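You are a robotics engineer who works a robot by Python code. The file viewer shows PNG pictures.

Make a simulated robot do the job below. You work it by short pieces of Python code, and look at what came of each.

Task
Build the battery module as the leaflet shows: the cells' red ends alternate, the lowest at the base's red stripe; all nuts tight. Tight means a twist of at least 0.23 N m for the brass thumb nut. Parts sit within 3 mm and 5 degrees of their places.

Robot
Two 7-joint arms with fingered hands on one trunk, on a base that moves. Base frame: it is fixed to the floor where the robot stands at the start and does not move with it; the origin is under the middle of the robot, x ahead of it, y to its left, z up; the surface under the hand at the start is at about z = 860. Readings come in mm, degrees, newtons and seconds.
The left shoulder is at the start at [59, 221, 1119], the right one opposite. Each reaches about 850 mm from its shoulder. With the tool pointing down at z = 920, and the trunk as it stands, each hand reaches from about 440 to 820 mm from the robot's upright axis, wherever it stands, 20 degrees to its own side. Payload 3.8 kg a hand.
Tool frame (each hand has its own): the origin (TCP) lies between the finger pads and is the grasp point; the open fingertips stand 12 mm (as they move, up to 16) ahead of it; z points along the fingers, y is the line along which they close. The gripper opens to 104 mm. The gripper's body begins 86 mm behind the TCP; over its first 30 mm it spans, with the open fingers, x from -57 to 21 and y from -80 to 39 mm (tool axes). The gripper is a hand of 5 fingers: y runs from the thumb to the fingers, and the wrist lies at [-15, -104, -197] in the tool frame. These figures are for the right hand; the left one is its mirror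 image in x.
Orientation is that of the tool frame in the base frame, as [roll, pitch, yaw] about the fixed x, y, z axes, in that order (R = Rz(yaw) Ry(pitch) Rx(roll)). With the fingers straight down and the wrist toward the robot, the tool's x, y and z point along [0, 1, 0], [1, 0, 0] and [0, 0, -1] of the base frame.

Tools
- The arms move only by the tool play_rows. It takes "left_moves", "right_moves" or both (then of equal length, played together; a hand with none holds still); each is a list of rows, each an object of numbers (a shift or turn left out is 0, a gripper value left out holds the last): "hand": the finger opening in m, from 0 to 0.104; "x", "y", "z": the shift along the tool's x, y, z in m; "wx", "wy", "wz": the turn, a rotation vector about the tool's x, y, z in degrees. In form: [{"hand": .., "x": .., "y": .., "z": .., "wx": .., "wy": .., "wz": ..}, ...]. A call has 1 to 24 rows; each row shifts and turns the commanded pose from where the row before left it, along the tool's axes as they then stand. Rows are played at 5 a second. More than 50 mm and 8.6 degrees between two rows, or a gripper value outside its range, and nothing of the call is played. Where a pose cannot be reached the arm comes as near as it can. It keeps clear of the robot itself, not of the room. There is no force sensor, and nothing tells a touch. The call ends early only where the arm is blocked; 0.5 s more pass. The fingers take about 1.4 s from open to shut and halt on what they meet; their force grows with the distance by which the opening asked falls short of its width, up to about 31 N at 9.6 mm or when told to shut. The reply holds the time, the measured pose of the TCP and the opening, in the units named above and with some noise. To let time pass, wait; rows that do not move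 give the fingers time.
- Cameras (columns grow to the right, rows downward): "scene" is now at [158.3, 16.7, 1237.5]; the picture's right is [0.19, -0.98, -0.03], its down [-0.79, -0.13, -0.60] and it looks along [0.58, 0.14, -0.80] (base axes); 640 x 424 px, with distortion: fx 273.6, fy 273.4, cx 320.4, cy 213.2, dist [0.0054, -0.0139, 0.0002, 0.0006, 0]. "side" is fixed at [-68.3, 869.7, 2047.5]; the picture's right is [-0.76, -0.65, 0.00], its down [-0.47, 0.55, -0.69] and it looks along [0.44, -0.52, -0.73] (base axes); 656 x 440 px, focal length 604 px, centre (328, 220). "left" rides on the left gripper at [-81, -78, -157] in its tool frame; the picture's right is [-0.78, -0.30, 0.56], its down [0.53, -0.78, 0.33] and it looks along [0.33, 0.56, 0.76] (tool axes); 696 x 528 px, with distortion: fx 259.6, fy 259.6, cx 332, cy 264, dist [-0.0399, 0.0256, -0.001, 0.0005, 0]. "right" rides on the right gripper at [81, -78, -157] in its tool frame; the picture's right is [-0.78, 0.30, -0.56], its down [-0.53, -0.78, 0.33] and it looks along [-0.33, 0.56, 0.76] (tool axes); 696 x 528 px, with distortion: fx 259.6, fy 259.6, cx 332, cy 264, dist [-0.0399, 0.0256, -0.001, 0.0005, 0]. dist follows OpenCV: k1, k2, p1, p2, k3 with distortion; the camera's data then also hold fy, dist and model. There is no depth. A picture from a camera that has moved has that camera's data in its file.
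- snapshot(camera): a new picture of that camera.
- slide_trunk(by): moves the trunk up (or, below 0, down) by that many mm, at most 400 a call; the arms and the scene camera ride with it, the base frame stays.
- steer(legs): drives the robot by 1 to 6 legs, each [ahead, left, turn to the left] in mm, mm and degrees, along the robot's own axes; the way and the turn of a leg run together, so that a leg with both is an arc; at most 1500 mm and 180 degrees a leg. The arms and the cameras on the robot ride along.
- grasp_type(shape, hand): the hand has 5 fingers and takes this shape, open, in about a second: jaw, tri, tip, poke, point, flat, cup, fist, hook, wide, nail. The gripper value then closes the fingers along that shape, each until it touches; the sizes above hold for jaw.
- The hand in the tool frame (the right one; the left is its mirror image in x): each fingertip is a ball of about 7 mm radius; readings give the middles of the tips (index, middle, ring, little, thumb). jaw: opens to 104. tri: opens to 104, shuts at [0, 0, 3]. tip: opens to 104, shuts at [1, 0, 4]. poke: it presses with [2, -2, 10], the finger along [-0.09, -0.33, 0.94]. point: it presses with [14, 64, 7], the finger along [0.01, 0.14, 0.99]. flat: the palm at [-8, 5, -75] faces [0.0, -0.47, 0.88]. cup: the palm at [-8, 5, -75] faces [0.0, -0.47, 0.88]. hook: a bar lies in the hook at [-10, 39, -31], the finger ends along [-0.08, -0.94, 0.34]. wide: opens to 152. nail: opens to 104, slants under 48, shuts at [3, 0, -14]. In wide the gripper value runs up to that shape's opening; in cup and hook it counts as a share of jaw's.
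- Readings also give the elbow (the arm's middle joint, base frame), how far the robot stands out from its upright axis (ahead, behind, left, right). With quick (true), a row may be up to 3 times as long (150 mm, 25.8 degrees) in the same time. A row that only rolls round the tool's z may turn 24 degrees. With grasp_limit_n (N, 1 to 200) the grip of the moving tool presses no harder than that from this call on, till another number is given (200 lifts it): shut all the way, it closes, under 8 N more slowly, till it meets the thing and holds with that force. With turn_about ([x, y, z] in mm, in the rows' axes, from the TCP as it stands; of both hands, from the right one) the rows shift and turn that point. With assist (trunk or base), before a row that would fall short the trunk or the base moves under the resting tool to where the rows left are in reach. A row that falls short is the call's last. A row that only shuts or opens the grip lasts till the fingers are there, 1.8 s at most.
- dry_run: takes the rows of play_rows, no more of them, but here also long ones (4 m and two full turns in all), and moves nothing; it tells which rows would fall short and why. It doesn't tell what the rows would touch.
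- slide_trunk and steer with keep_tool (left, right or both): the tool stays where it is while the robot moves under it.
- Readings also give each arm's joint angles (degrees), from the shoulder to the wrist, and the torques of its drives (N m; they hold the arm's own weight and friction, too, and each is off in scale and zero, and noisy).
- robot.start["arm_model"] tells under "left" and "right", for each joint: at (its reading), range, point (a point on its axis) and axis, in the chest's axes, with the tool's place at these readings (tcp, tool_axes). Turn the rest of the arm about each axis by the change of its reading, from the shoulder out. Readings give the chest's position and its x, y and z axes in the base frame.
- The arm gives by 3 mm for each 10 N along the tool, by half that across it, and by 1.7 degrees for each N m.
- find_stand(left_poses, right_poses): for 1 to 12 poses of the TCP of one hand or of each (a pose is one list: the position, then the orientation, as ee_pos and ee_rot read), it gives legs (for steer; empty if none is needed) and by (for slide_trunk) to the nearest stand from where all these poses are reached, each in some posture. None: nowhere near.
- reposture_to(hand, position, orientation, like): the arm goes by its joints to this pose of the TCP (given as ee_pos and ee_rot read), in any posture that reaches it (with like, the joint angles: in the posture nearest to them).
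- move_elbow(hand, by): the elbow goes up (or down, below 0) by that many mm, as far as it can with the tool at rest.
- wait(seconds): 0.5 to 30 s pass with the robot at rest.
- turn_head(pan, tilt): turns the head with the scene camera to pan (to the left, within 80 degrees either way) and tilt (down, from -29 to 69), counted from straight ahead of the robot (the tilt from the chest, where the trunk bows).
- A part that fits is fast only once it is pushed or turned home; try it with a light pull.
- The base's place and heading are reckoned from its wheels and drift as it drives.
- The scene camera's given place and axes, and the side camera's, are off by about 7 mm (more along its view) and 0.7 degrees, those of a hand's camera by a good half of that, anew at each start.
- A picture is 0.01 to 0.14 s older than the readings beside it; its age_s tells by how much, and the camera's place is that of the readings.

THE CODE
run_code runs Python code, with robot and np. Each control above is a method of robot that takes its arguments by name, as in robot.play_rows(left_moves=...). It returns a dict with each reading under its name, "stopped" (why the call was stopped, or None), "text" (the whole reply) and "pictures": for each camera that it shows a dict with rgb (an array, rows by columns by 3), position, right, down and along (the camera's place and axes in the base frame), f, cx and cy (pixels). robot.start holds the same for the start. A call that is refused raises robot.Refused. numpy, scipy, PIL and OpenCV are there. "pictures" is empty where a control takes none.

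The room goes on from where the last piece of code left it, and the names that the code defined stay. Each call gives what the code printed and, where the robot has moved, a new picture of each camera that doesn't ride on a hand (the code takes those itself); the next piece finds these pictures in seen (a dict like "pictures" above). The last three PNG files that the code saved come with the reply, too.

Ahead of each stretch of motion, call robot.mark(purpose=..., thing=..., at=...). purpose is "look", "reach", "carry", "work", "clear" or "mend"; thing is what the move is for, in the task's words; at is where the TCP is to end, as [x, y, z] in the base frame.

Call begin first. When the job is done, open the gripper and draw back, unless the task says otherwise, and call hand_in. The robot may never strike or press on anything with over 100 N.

Request:
begin()

```text
The code runs in /workdir/runs/start0.
t: 0.0
left_ee_pos: [515.9, 263.4, 1174.2]
left_ee_rot: [-180.0, 0.0, 90.0]
left_gripper_width: 103.6
left_shape: jaw
left_fingertips: [[-6.2, 58.1, 1.9], [11.4, 59.2, 4.4], [27.6, 60.0, -0.1], [42.7, 57.1, -19.2], [-0.5, -58.5, 1.9]]
left_joint angles: [90.3, 46.2, -30.3, 101.9, 62.1, -115.2, 32.9]
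left_joint torques: [13.73, 1.76, 4.36, 2.44, -0.63, 0.59, -0.07]
left_elbow: [272.8, 419.0, 1109.0]
right_ee_pos: [566.1, -119.4, 1179.0]
right_ee_rot: [180.0, 0.0, 90.1]
right_gripper_width: 103.7
right_shape: jaw
right_fingertips: [[6.9, 58.2, 2.8], [-11.8, 58.6, 3.8], [-27.2, 58.9, -0.2], [-43.4, 56.8, -19.2], [-0.6, -59.3, 2.9]]
right_joint angles: [110.4, 32.0, -59.7, 88.7, -113.3, 103.8, -132.2]
right_joint torques: [14.22, -0.93, 8.13, -1.6, -0.45, -0.54, -0.05]
right_elbow: [313.7, -354.2, 1181.9]
trunk travel left (down, up): [-200.0, 256.0]
robot x, y, heading: [-1.4, -2.5, 0.2]
stands out: [642.0, 316.0, 501.0, 433.0]
chest position: [20.6, -0.3, 1126.3]
chest axes: [[0.9851, 0.0, -0.1722], [0.0, 1.0, 0.0], [0.1722, 0.0, 0.9851]]
head pan, tilt: [10.9, 43.5]
at 0 s; pictures: scene, side
```

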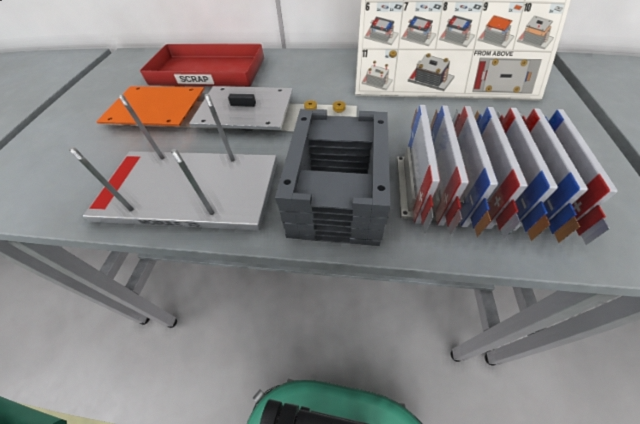

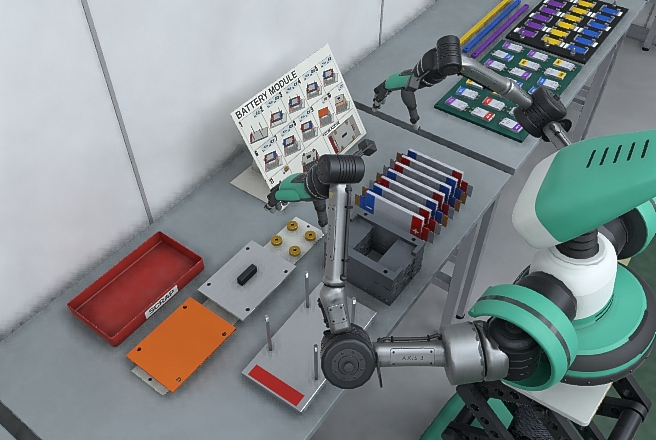

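```python
from PIL import Image
import cv2
print(robot.start.keys())
print(robot.start['arm_model'])
P={}
for c in ['scene','side','left','right']:
    r=robot.snapshot(camera=c)
    P[c]=r['pictures'][c]
    print(c,{k:v for k,v in P[c].items() if k!='rgb'})
    Image.fromarray(P[c]['rgb']).save(f'{c}0.png')
def up(p,box,s,name):
    im=Image.fromarray(p['rgb'] if isinstance(p,dict) else p).crop(box)
    im=im.resize((int(im.width*s),int(im.height*s)),Image.LANCZOS); im.save(name)
up(P['left'],(0,0,696,528),1.6,'a.png')
up(P['right'],(0,0,696,528),1.6,'b.png')
up(P['scene'],(340,0,590,110),5,'c.png')
```

```text
dict_keys(['stopped', 'text', 't', 'left_ee_pos', 'left_ee_rot', 'left_gripper_width', 'left_shape', 'left_fingertips', 'left_joint angles', 'left_joint torques', 'left_elbow', 'right_ee_pos', 'right_ee_rot', 'right_gripper_width', 'right_shape', 'right_fingertips', 'right_joint angles', 'right_joint torques', 'right_elbow', 'trunk travel left (down, up)', 'robot x, y, heading', 'stands out', 'chest position', 'chest axes', 'head pan, tilt', 'pictures', 'arm_model'])
{'left': {'at': [90.31, 46.19, -30.33, 101.93, 62.05, -115.17, 32.87], 'range': [[-66.0, 170.0], [-23.0, 147.0], [-147.0, 147.0], [2.0, 144.0], [-164.0, 164.0], [-115.0, 115.0], [-172.0, 172.0]], 'point': [[39.6, 152.0, 0.2], [39.6, 221.1, 0.2], [100.3, 284.3, 0.6], [252.4, 421.5, 27.0], [296.5, 388.6, 121.1], [343.1, 279.1, 309.7], [383.2, 279.1, 272.2]], 'axis': [[0.0, -1.0, 0.0], [-0.0057, 0.0, 1.0], [-0.6922, -0.7217, -0.004], [0.6258, -0.5975, -0.5015], [-0.2087, 0.4912, -0.8457], [-0.3707, -0.8399, -0.3964], [-0.7304, -0.0001, 0.683]], 'slides': [False, False, False, False, False, False, False], 'tcp': [479.9, 264.1, 133.4], 'tool_axes': [[-0.0001, 1.0, 0.0], [0.9851, 0.0001, 0.1722], [0.1722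, 0.0, -0.9851]]}, 'right': {'at': [110.35, 32.01, -59.7, 88.72, -113.32, 103.78, -132.15], 'range': [[-66.0, 170.0], [-23.0, 147.0], [-147.0, 147.0], [2.0, 144.0], [-164.0, 164.0], [-115.0, 115.0], [-172.0, 172.0]], 'point': [[39.6, -152.1, 0.2], [39.6, -221.1, 0.2], [109.3, -267.6, 26.1], [279.2, -354.3, 105.1], [331.0, -294.9, 180.5], [391.5, -134.3, 322.9], [431.7, -134.3, 285.4]], 'axis': [[0.0, -1.0, 0.0], [0.3481, 0.0, -0.9375], [0.7949, -0.5301, 0.2951], [-0.5513, -0.4279, 0.7162], [0.2711, 0.72, 0.6388], [-0.5064, 0.6711, -0.5415], [0.7304, 0.0001, -0.683]], 'slides': [False, False, False, False, False, False, False], 'tcp': [528.4, -119.3, 146.6], 'tool_axes': [[0.0, 1.0, 0.0001], [0.985, 0.0, 0.1723], [0.1723, 0.0001, -0.985]]}}
scene {'position': array([ 158.3,   16.7, 1237.5]), 'right': array([ 0.1858, -0.982 , -0.0324]), 'down': array([-0.791 , -0.1299, -0.5978]), 'along': array([ 0.5829,  0.1368, -0.801 ]), 'f': 273.6, 'cx': 320.4, 'cy': 213.2, 'fy': 273.4, 'dist': array([ 0.0054, -0.0139,  0.0002,  0.0006,  0.    ]), 'model': 'radial', 'age_s': 0.031}
side {'position': array([ -68.3,  869.7, 2047.5]), 'right': array([-0.7622, -0.6473,  0.    ]), 'down': array([-0.4703,  0.5538, -0.6871]), 'along': array([ 0.4448, -0.5237, -0.7266]), 'f': 604.4, 'cx': 328.0, 'cy': 220.0, 'age_s': 0.036}
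left {'position': array([ 438.8,  182.5, 1330. ]), 'right': array([-0.295 , -0.7764, -0.557 ]), 'down': array([-0.7773,  0.5341, -0.3327]), 'along': array([ 0.5557,  0.3347, -0.761 ]), 'f': 259.6, 'cx': 332.0, 'cy': 264.0, 'fy': 259.6, 'dist': array([-0.0399,  0.0256, -0.001 ,  0.0005,  0.    ]), 'model': 'radial', 'age_s': 0.05}
right {'position': array([ 488.3,  -37.6, 1336.8]), 'right': array([ 0.2955, -0.7758,  0.5574]), 'down': array([-0.7768, -0.5347, -0.3324]), 'along': array([ 0.5561, -0.3348, -0.7608]), 'f': 259.6, 'cx': 332.0, 'cy': 264.0, 'fy': 259.6, 'dist': array([-0.0399,  0.0256, -0.001 ,  0.0005,  0.    ]), 'model': 'radial', 'age_s': 0.05}
at 0 s; pictures: a.png, b.png, c.png
```

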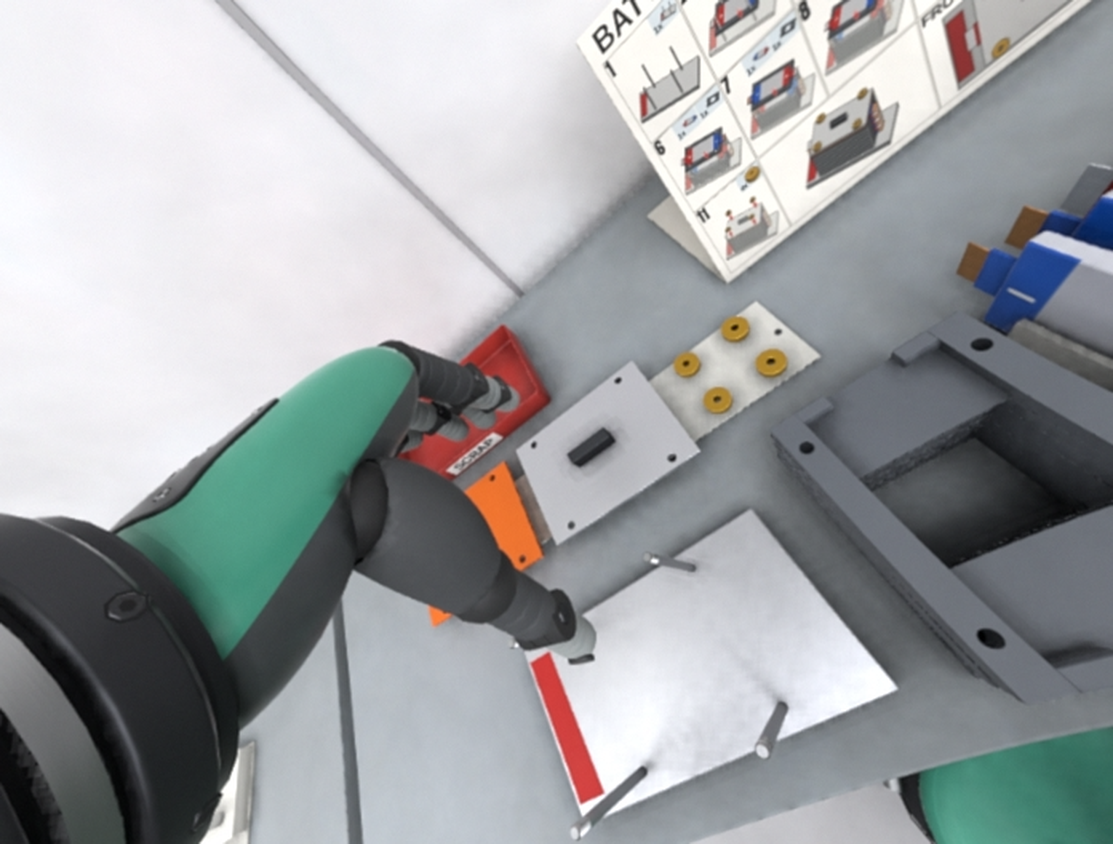

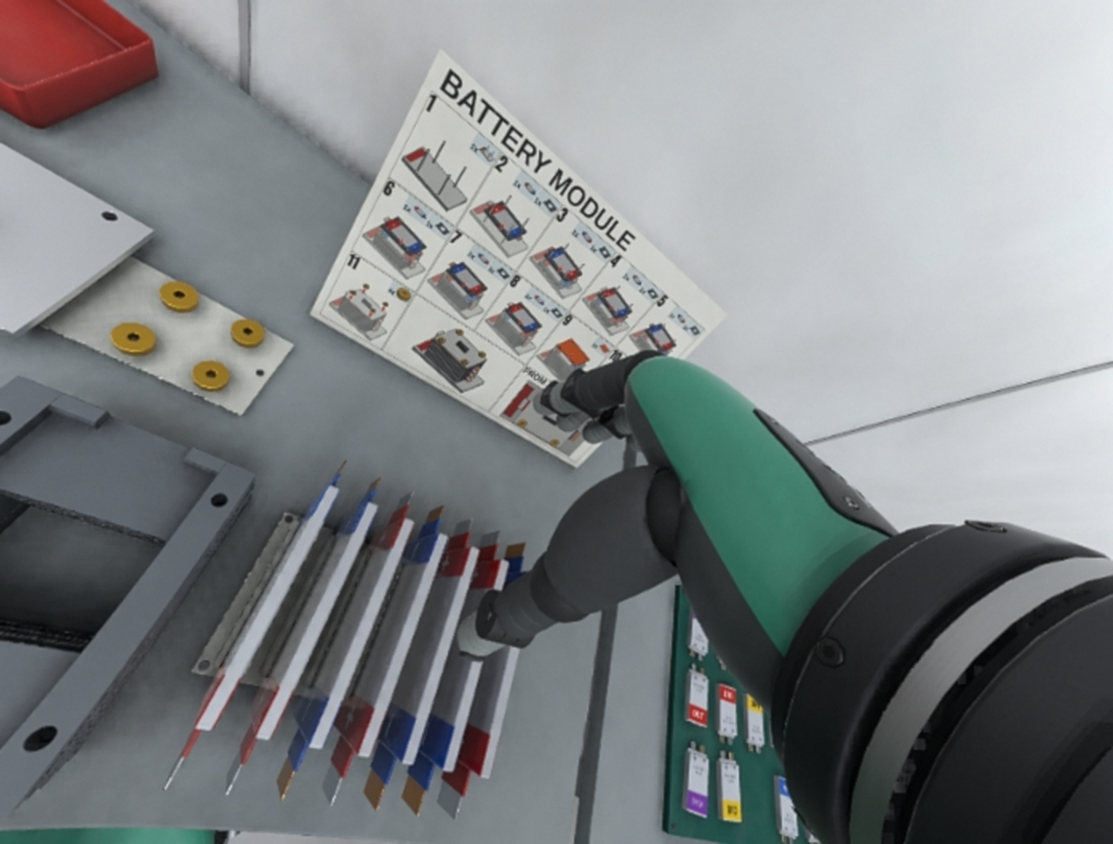

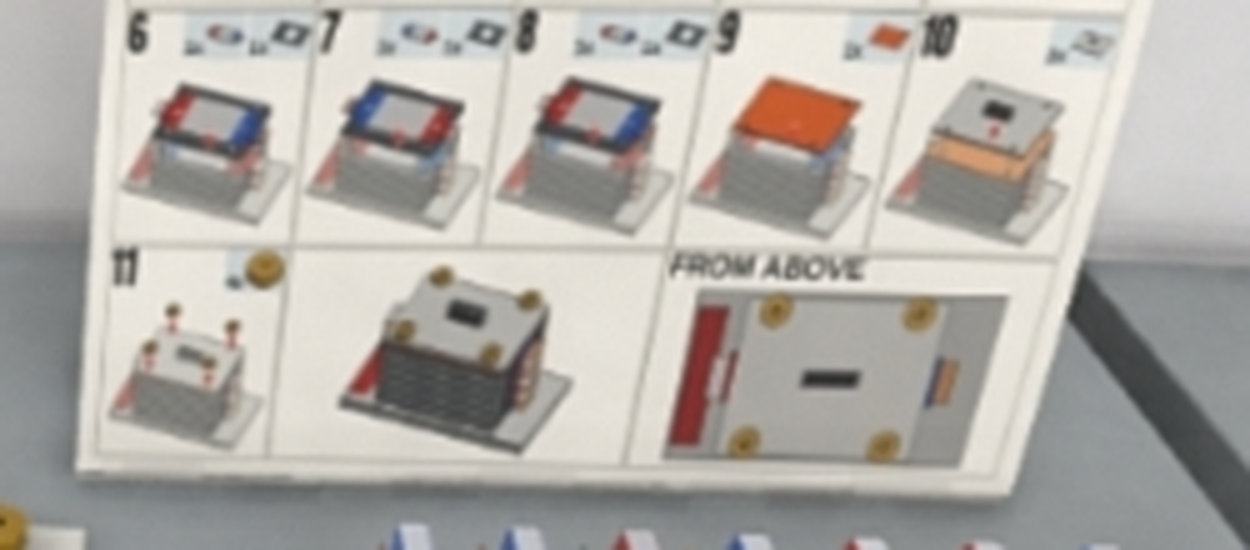

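```python
from scipy.spatial.transform import Rotation as Rot
def K_(p): return np.array([[p['f'],0,p['cx']],[0,p.get('fy',p['f']),p['cy']],[0,0,1.]])
def D_(p): return np.array(p.get('dist',np.zeros(5)),float)
def Rc(p):
    M=np.array([p['right'],p['down'],p['along']]).T
    U,S,Vt=np.linalg.svd(M); return U@Vt
def ray(p,uv):
    uv=np.array(uv,float).reshape(-1,1,2)
    n=cv2.undistortPoints(uv,K_(p),D_(p)).reshape(-1,2)
    d=np.c_[n,np.ones(len(n))]@Rc(p).T
    return d/np.linalg.norm(d,axis=1,keepdims=True)
def onz(p,uv,z):
    d=ray(p,uv); o=np.array(p['position'])
    r=o+d*((z-o[2])/d[:,2])[:,None]
    return r if len(r)>1 else r[0]
def proj(p,X):
    X=np.array(X,float).reshape(-1,3)
    c=(X-p['position'])@Rc(p)
    uv,_=cv2.projectPoints(c,np.zeros(3),np.zeros(3),K_(p),D_(p))
    return uv.reshape(-1,2)
def tri(obs):
    A=np.zeros((3,3));b=np.zeros(3)
    for p,uv in obs:
        d=ray(p,uv)[0];M=np.eye(3)-np.outer(d,d);A+=M;b+=M@p['position']
    X=np.linalg.solve(A,b)
    return X,[np.round(proj(p,X)[0]-uv,1) for p,uv in obs]
def avg(cam,n=6):
    ps=[robot.snapshot(camera=cam)['pictures'][cam] for i in range(n)]
    p=dict(ps[-1]); p['rgb']=np.clip(np.mean([q['rgb'].astype(float) for q in ps],0),0,255).astype(np.uint8)
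    for k in ['position','right','down','along']: p[k]=np.mean([q[k] for q in ps],0)
    return p
A0={c:avg(c,8) for c in ['scene','side','left','right']}
def rect(p,corners,W,H,name):
    # corners TL,TR,BR,BL pixel
    n=cv2.undistortPoints(np.array(corners,float).reshape(-1,1,2),K_(p),D_(p)).reshape(-1,2)
    Hm=cv2.getPerspectiveTransform(np.float32([[0,0],[W,0],[W,H],[0,H]]),np.float32(n))
    u,v=np.meshgrid(np.arange(W),np.arange(H))
    q=np.stack([u,v,np.ones_like(u)],-1).reshape(-1,3)@Hm.T
    q=q/q[:,2:]
    uv,_=cv2.projectPoints(q,np.zeros(3),np.zeros(3),K_(p),D_(p))
    uv=uv.reshape(H,W,2).astype(np.float32)
    im=cv2.remap(p['rgb'],uv[...,0],uv[...,1],cv2.INTER_CUBIC)
    Image.fromarray(im).save(name)
rect(A0['right'],np.array([[443,51],[725,315],[577,467],[311,315]])/1.6,1400,1000,'a.png')
rect(A0['side'],[[232,114],[328,43],[367,140],[274,205]],1400,1000,'b.png')
up(A0['scene'],(260,80,630,260),3.6,'c.png')
```

```text
at 0 s; pictures: a.png, b.png, c.png
```

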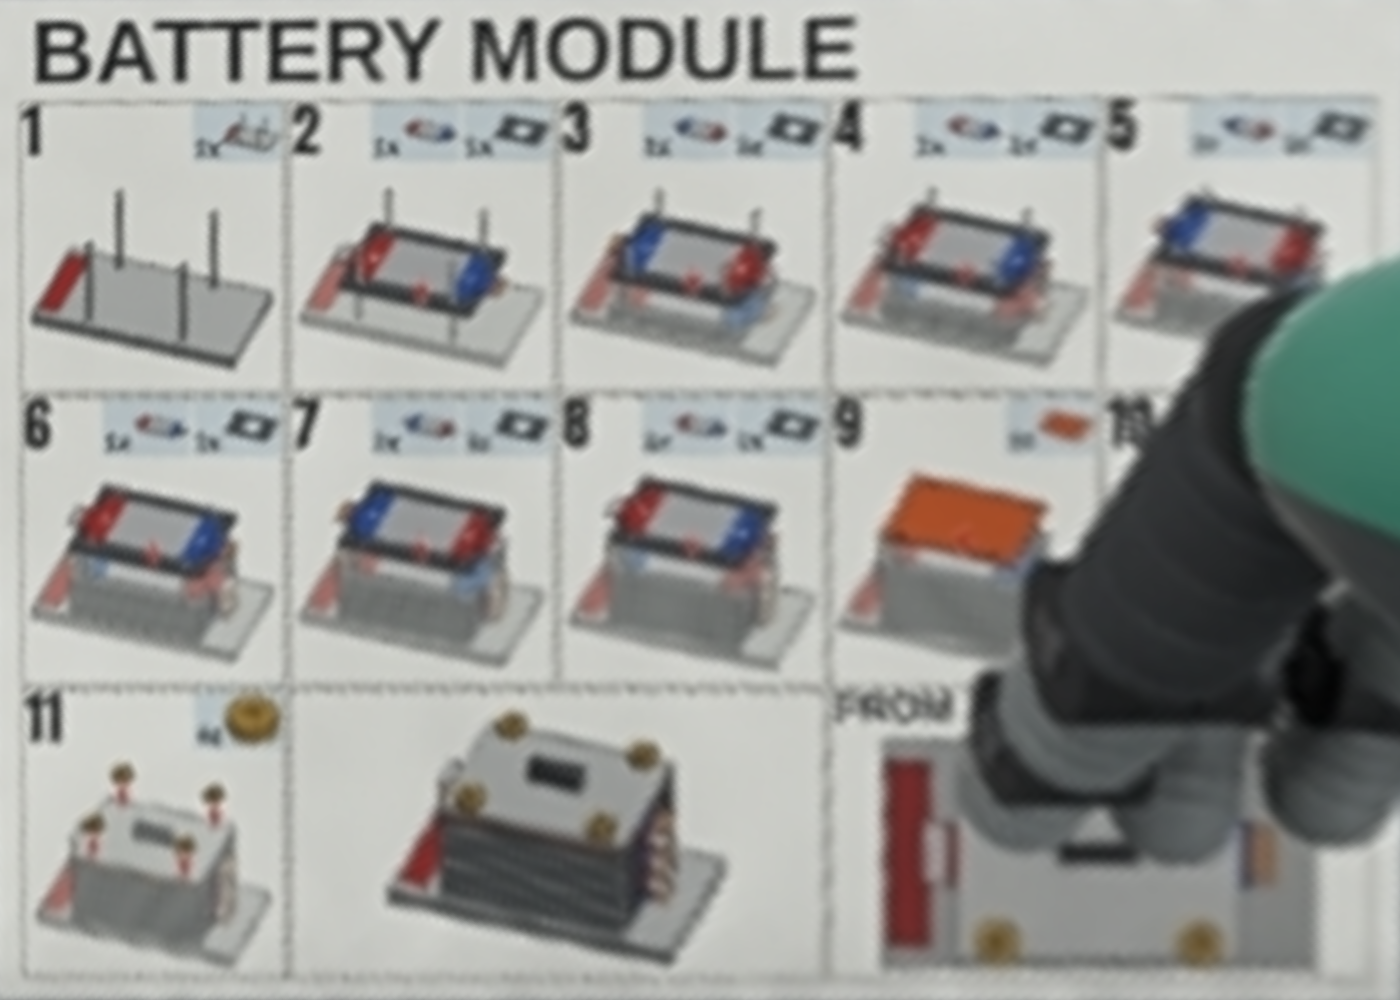

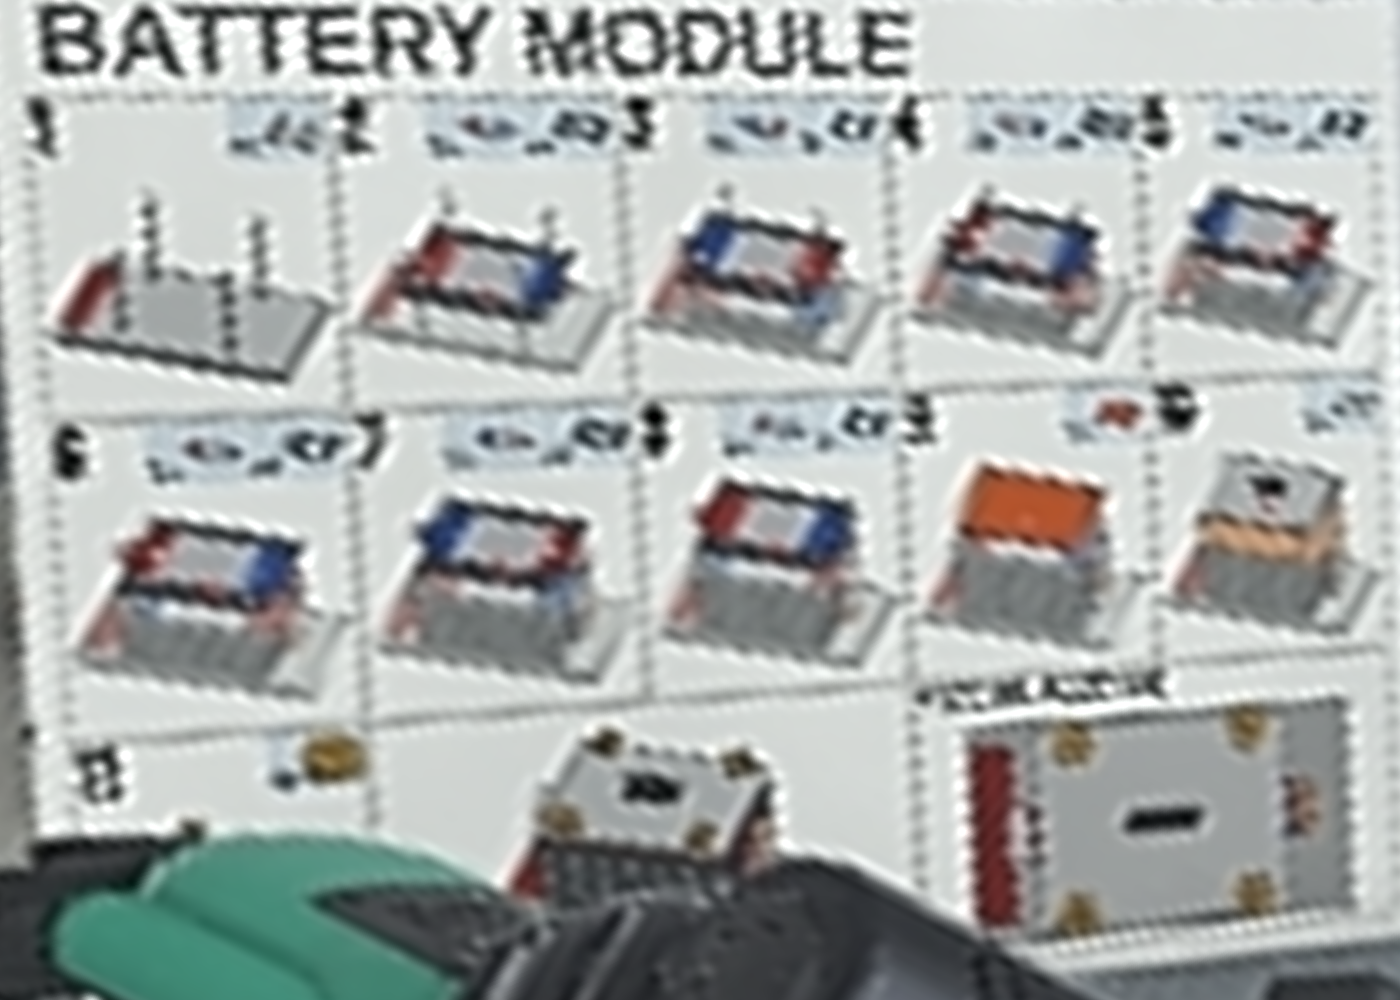

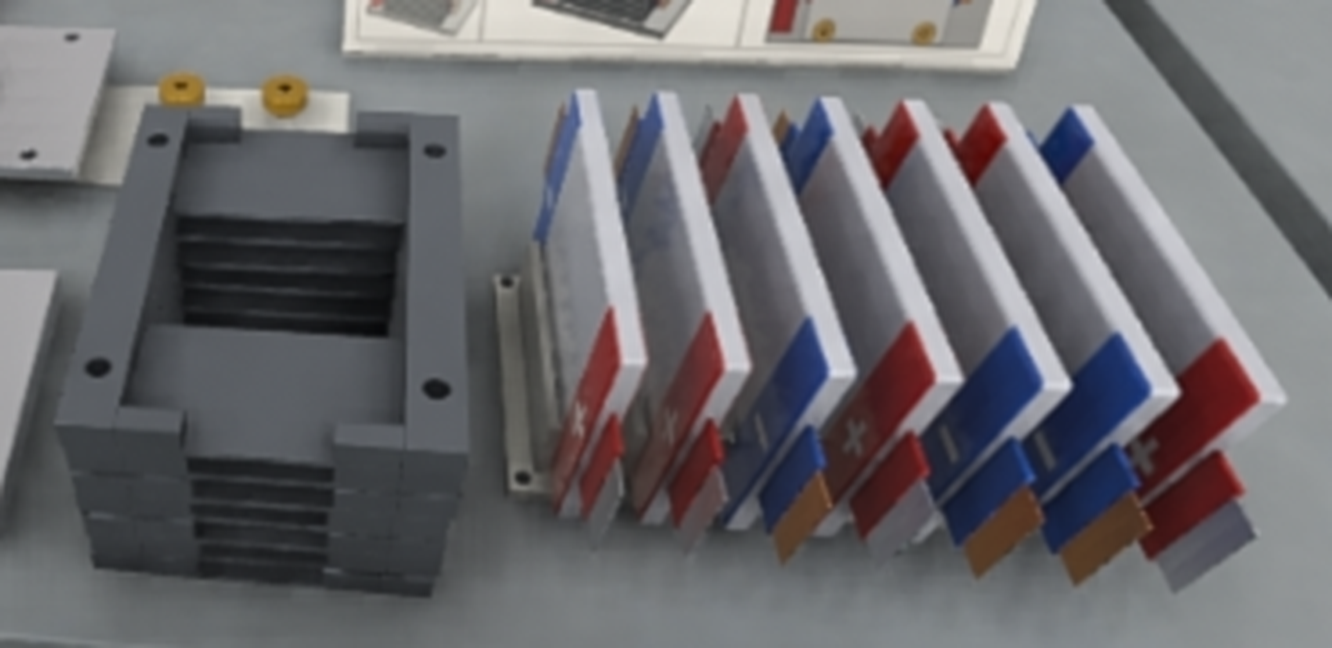

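```python
from PIL import ImageDraw
def zoom(p,box,s,name,pts=None,grid=10,gain=1.0,gamma=1.0):
    a=p['rgb'].astype(float)/255
    a=np.clip(a*gain,0,1)**gamma
    im=Image.fromarray((a*255).astype(np.uint8)).crop(box)
    im=im.resize((int(im.width*s),int(im.height*s)),Image.BICUBIC)
    d=ImageDraw.Draw(im)
    if grid:
        for u in range((box[0]//grid+1)*grid,box[2],grid):
            x=(u-box[0]+0.5)*s; d.line([(x,0),(x,6)],fill=(255,255,0)); 
            if u%(2*grid)==0: d.text((x-8,7),str(u),fill=(255,255,0))
        for v in range((box[1]//grid+1)*grid,box[3],grid):
            y=(v-box[1]+0.5)*s; d.line([(0,y),(6,y)],fill=(255,255,0)); 
            if v%(2*grid)==0: d.text((7,y-5),str(v),fill=(255,255,0))
    if pts is not None:
        for q in pts:
            x=(q[0]-box[0]+0.5)*s;y=(q[1]-box[1]+0.5)*s
            d.ellipse([x-2,y-2,x+2,y+2],outline=(0,255,0))
    im.save(name)
zoom(A0['scene'],(60,70,410,260),4,'a.png',gamma=0.8)
zoom(A0['left'],(300,170,696,528),3.5,'b.png',gamma=0.8)
zoom(A0['right'],(0,140,350,528),3.5,'c.png',gamma=0.8)
```

```text
at 0 s; pictures: a.png, b.png, c.png
```

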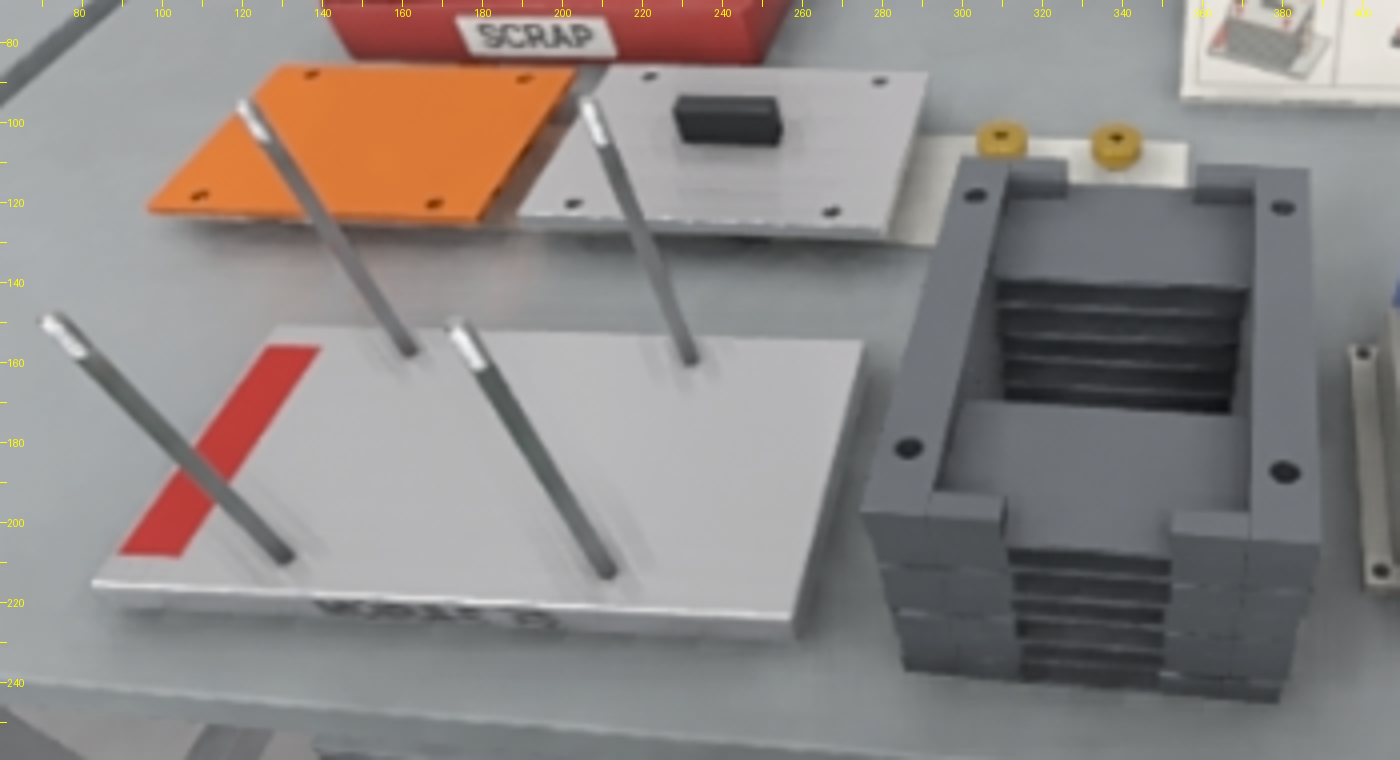

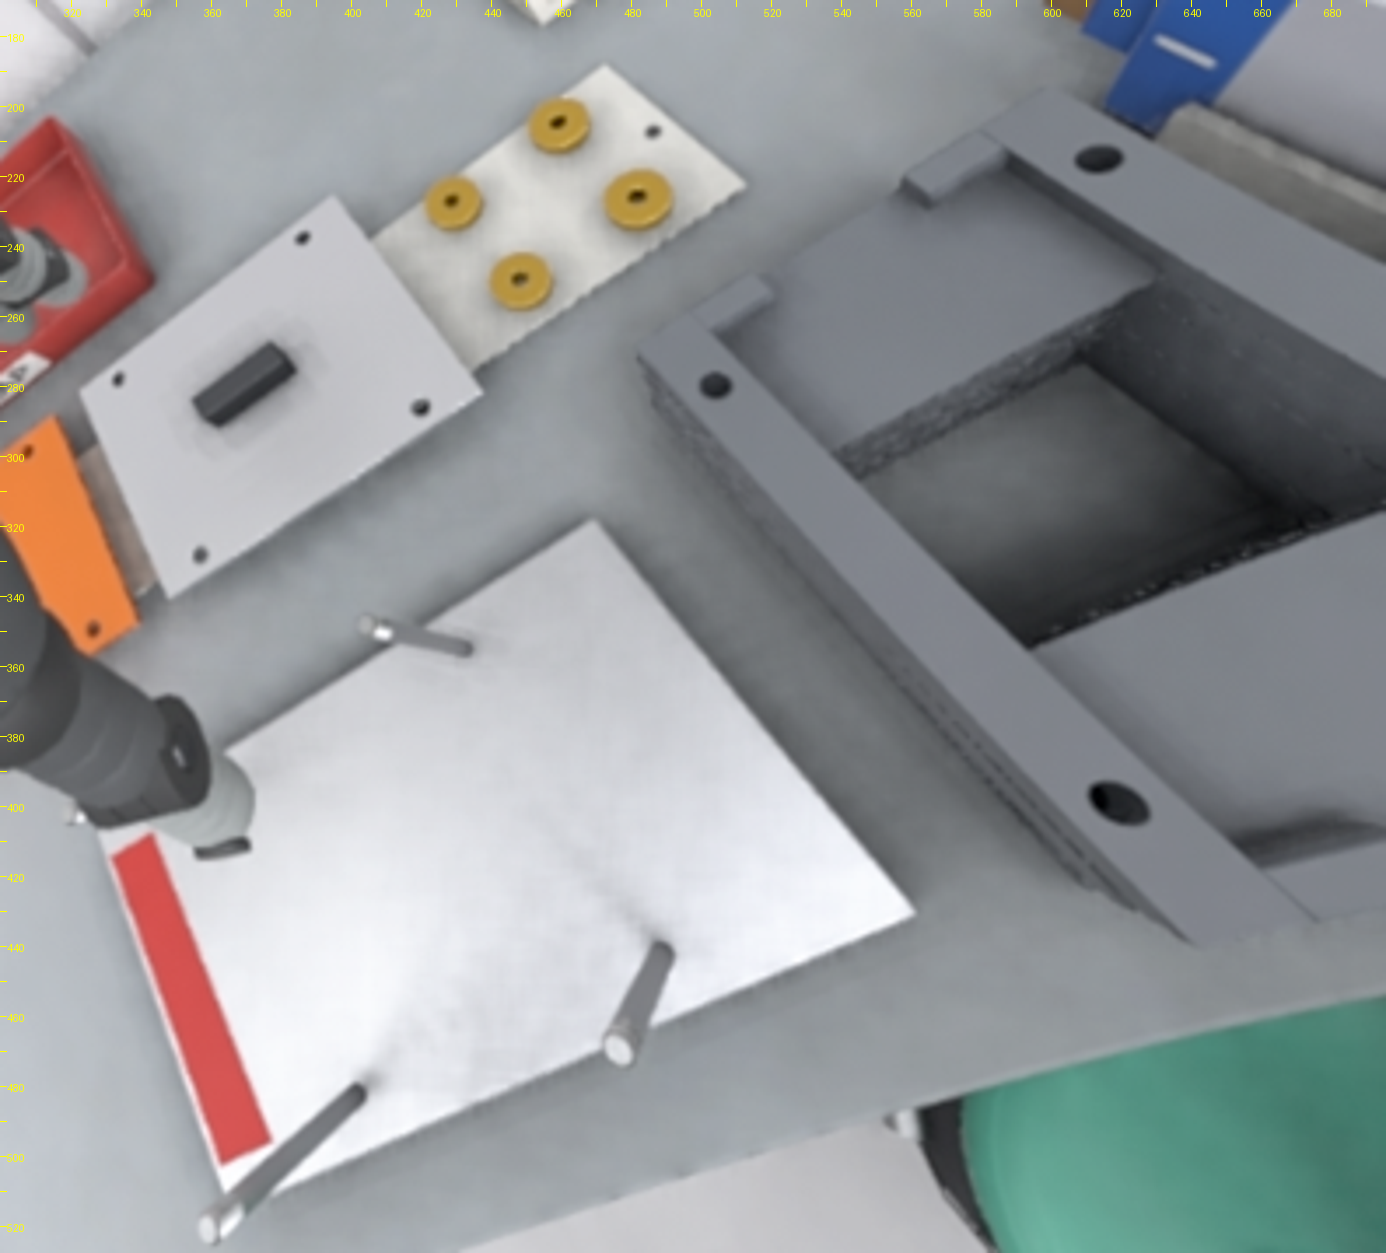

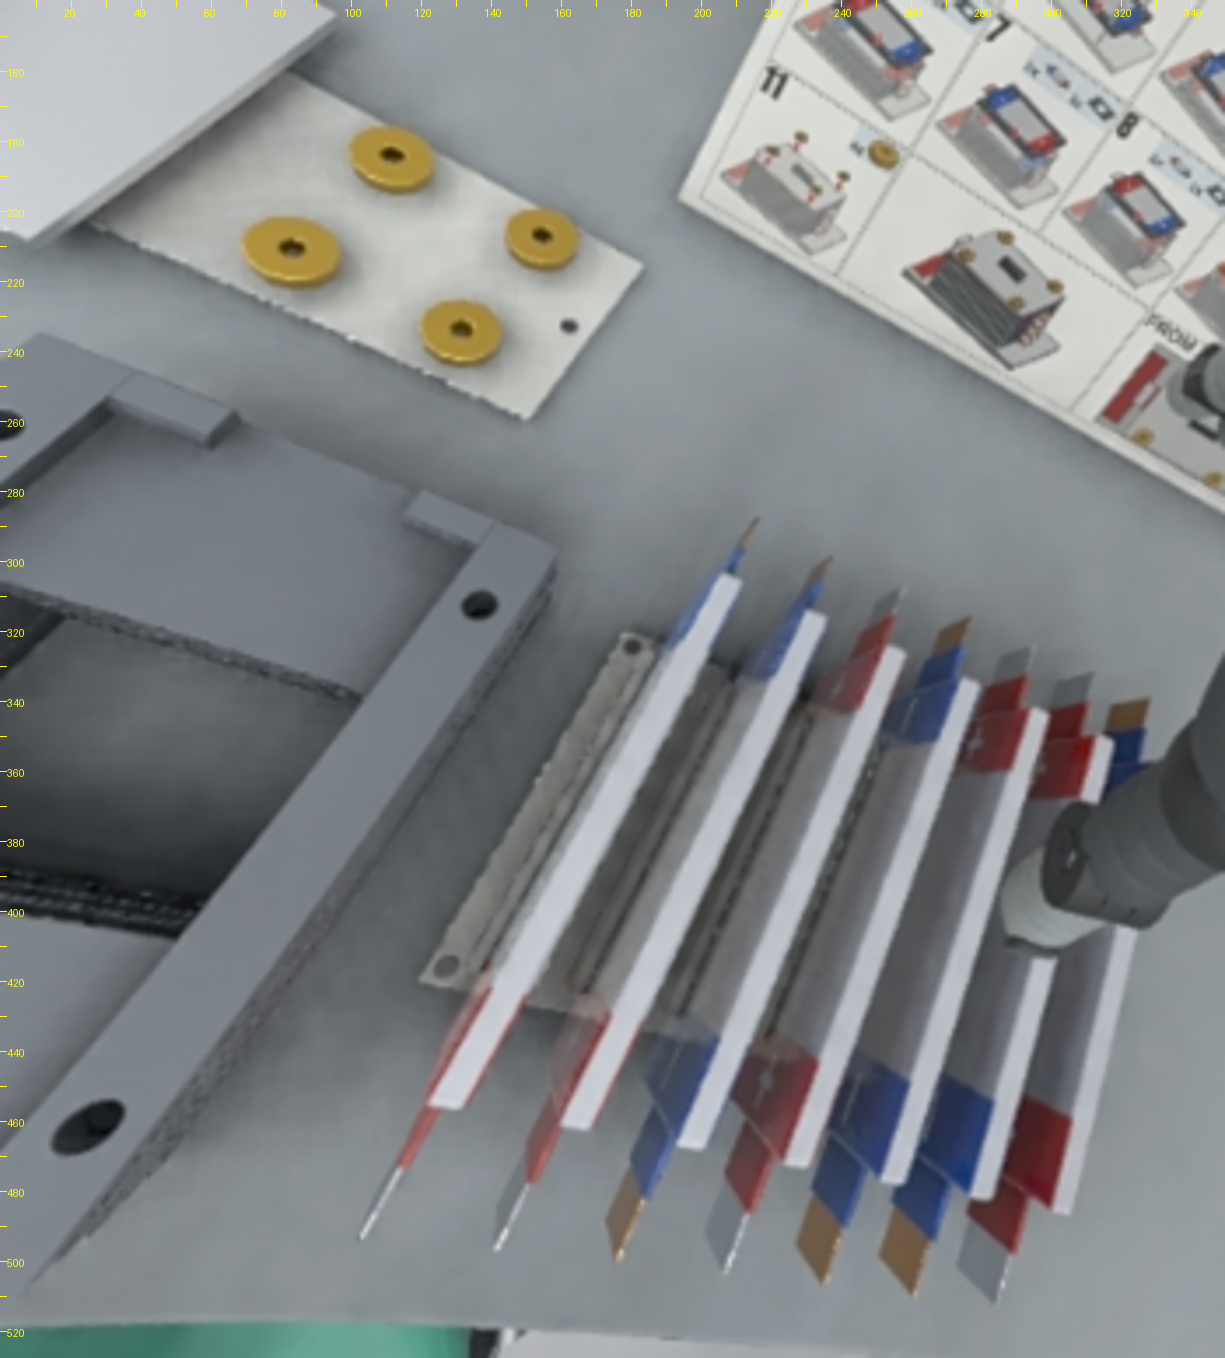

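```python
zoom(A0['side'],(110,200,400,420),4.5,'a.png',gamma=0.8)
zoom(A0['side'],(330,130,490,320),7,'b.png',gamma=0.7)
zoom(A0['scene'],(380,90,630,255),5.5,'c.png',gamma=0.8)
```

```text
at 0 s; pictures: a.png, b.png, c.png
```

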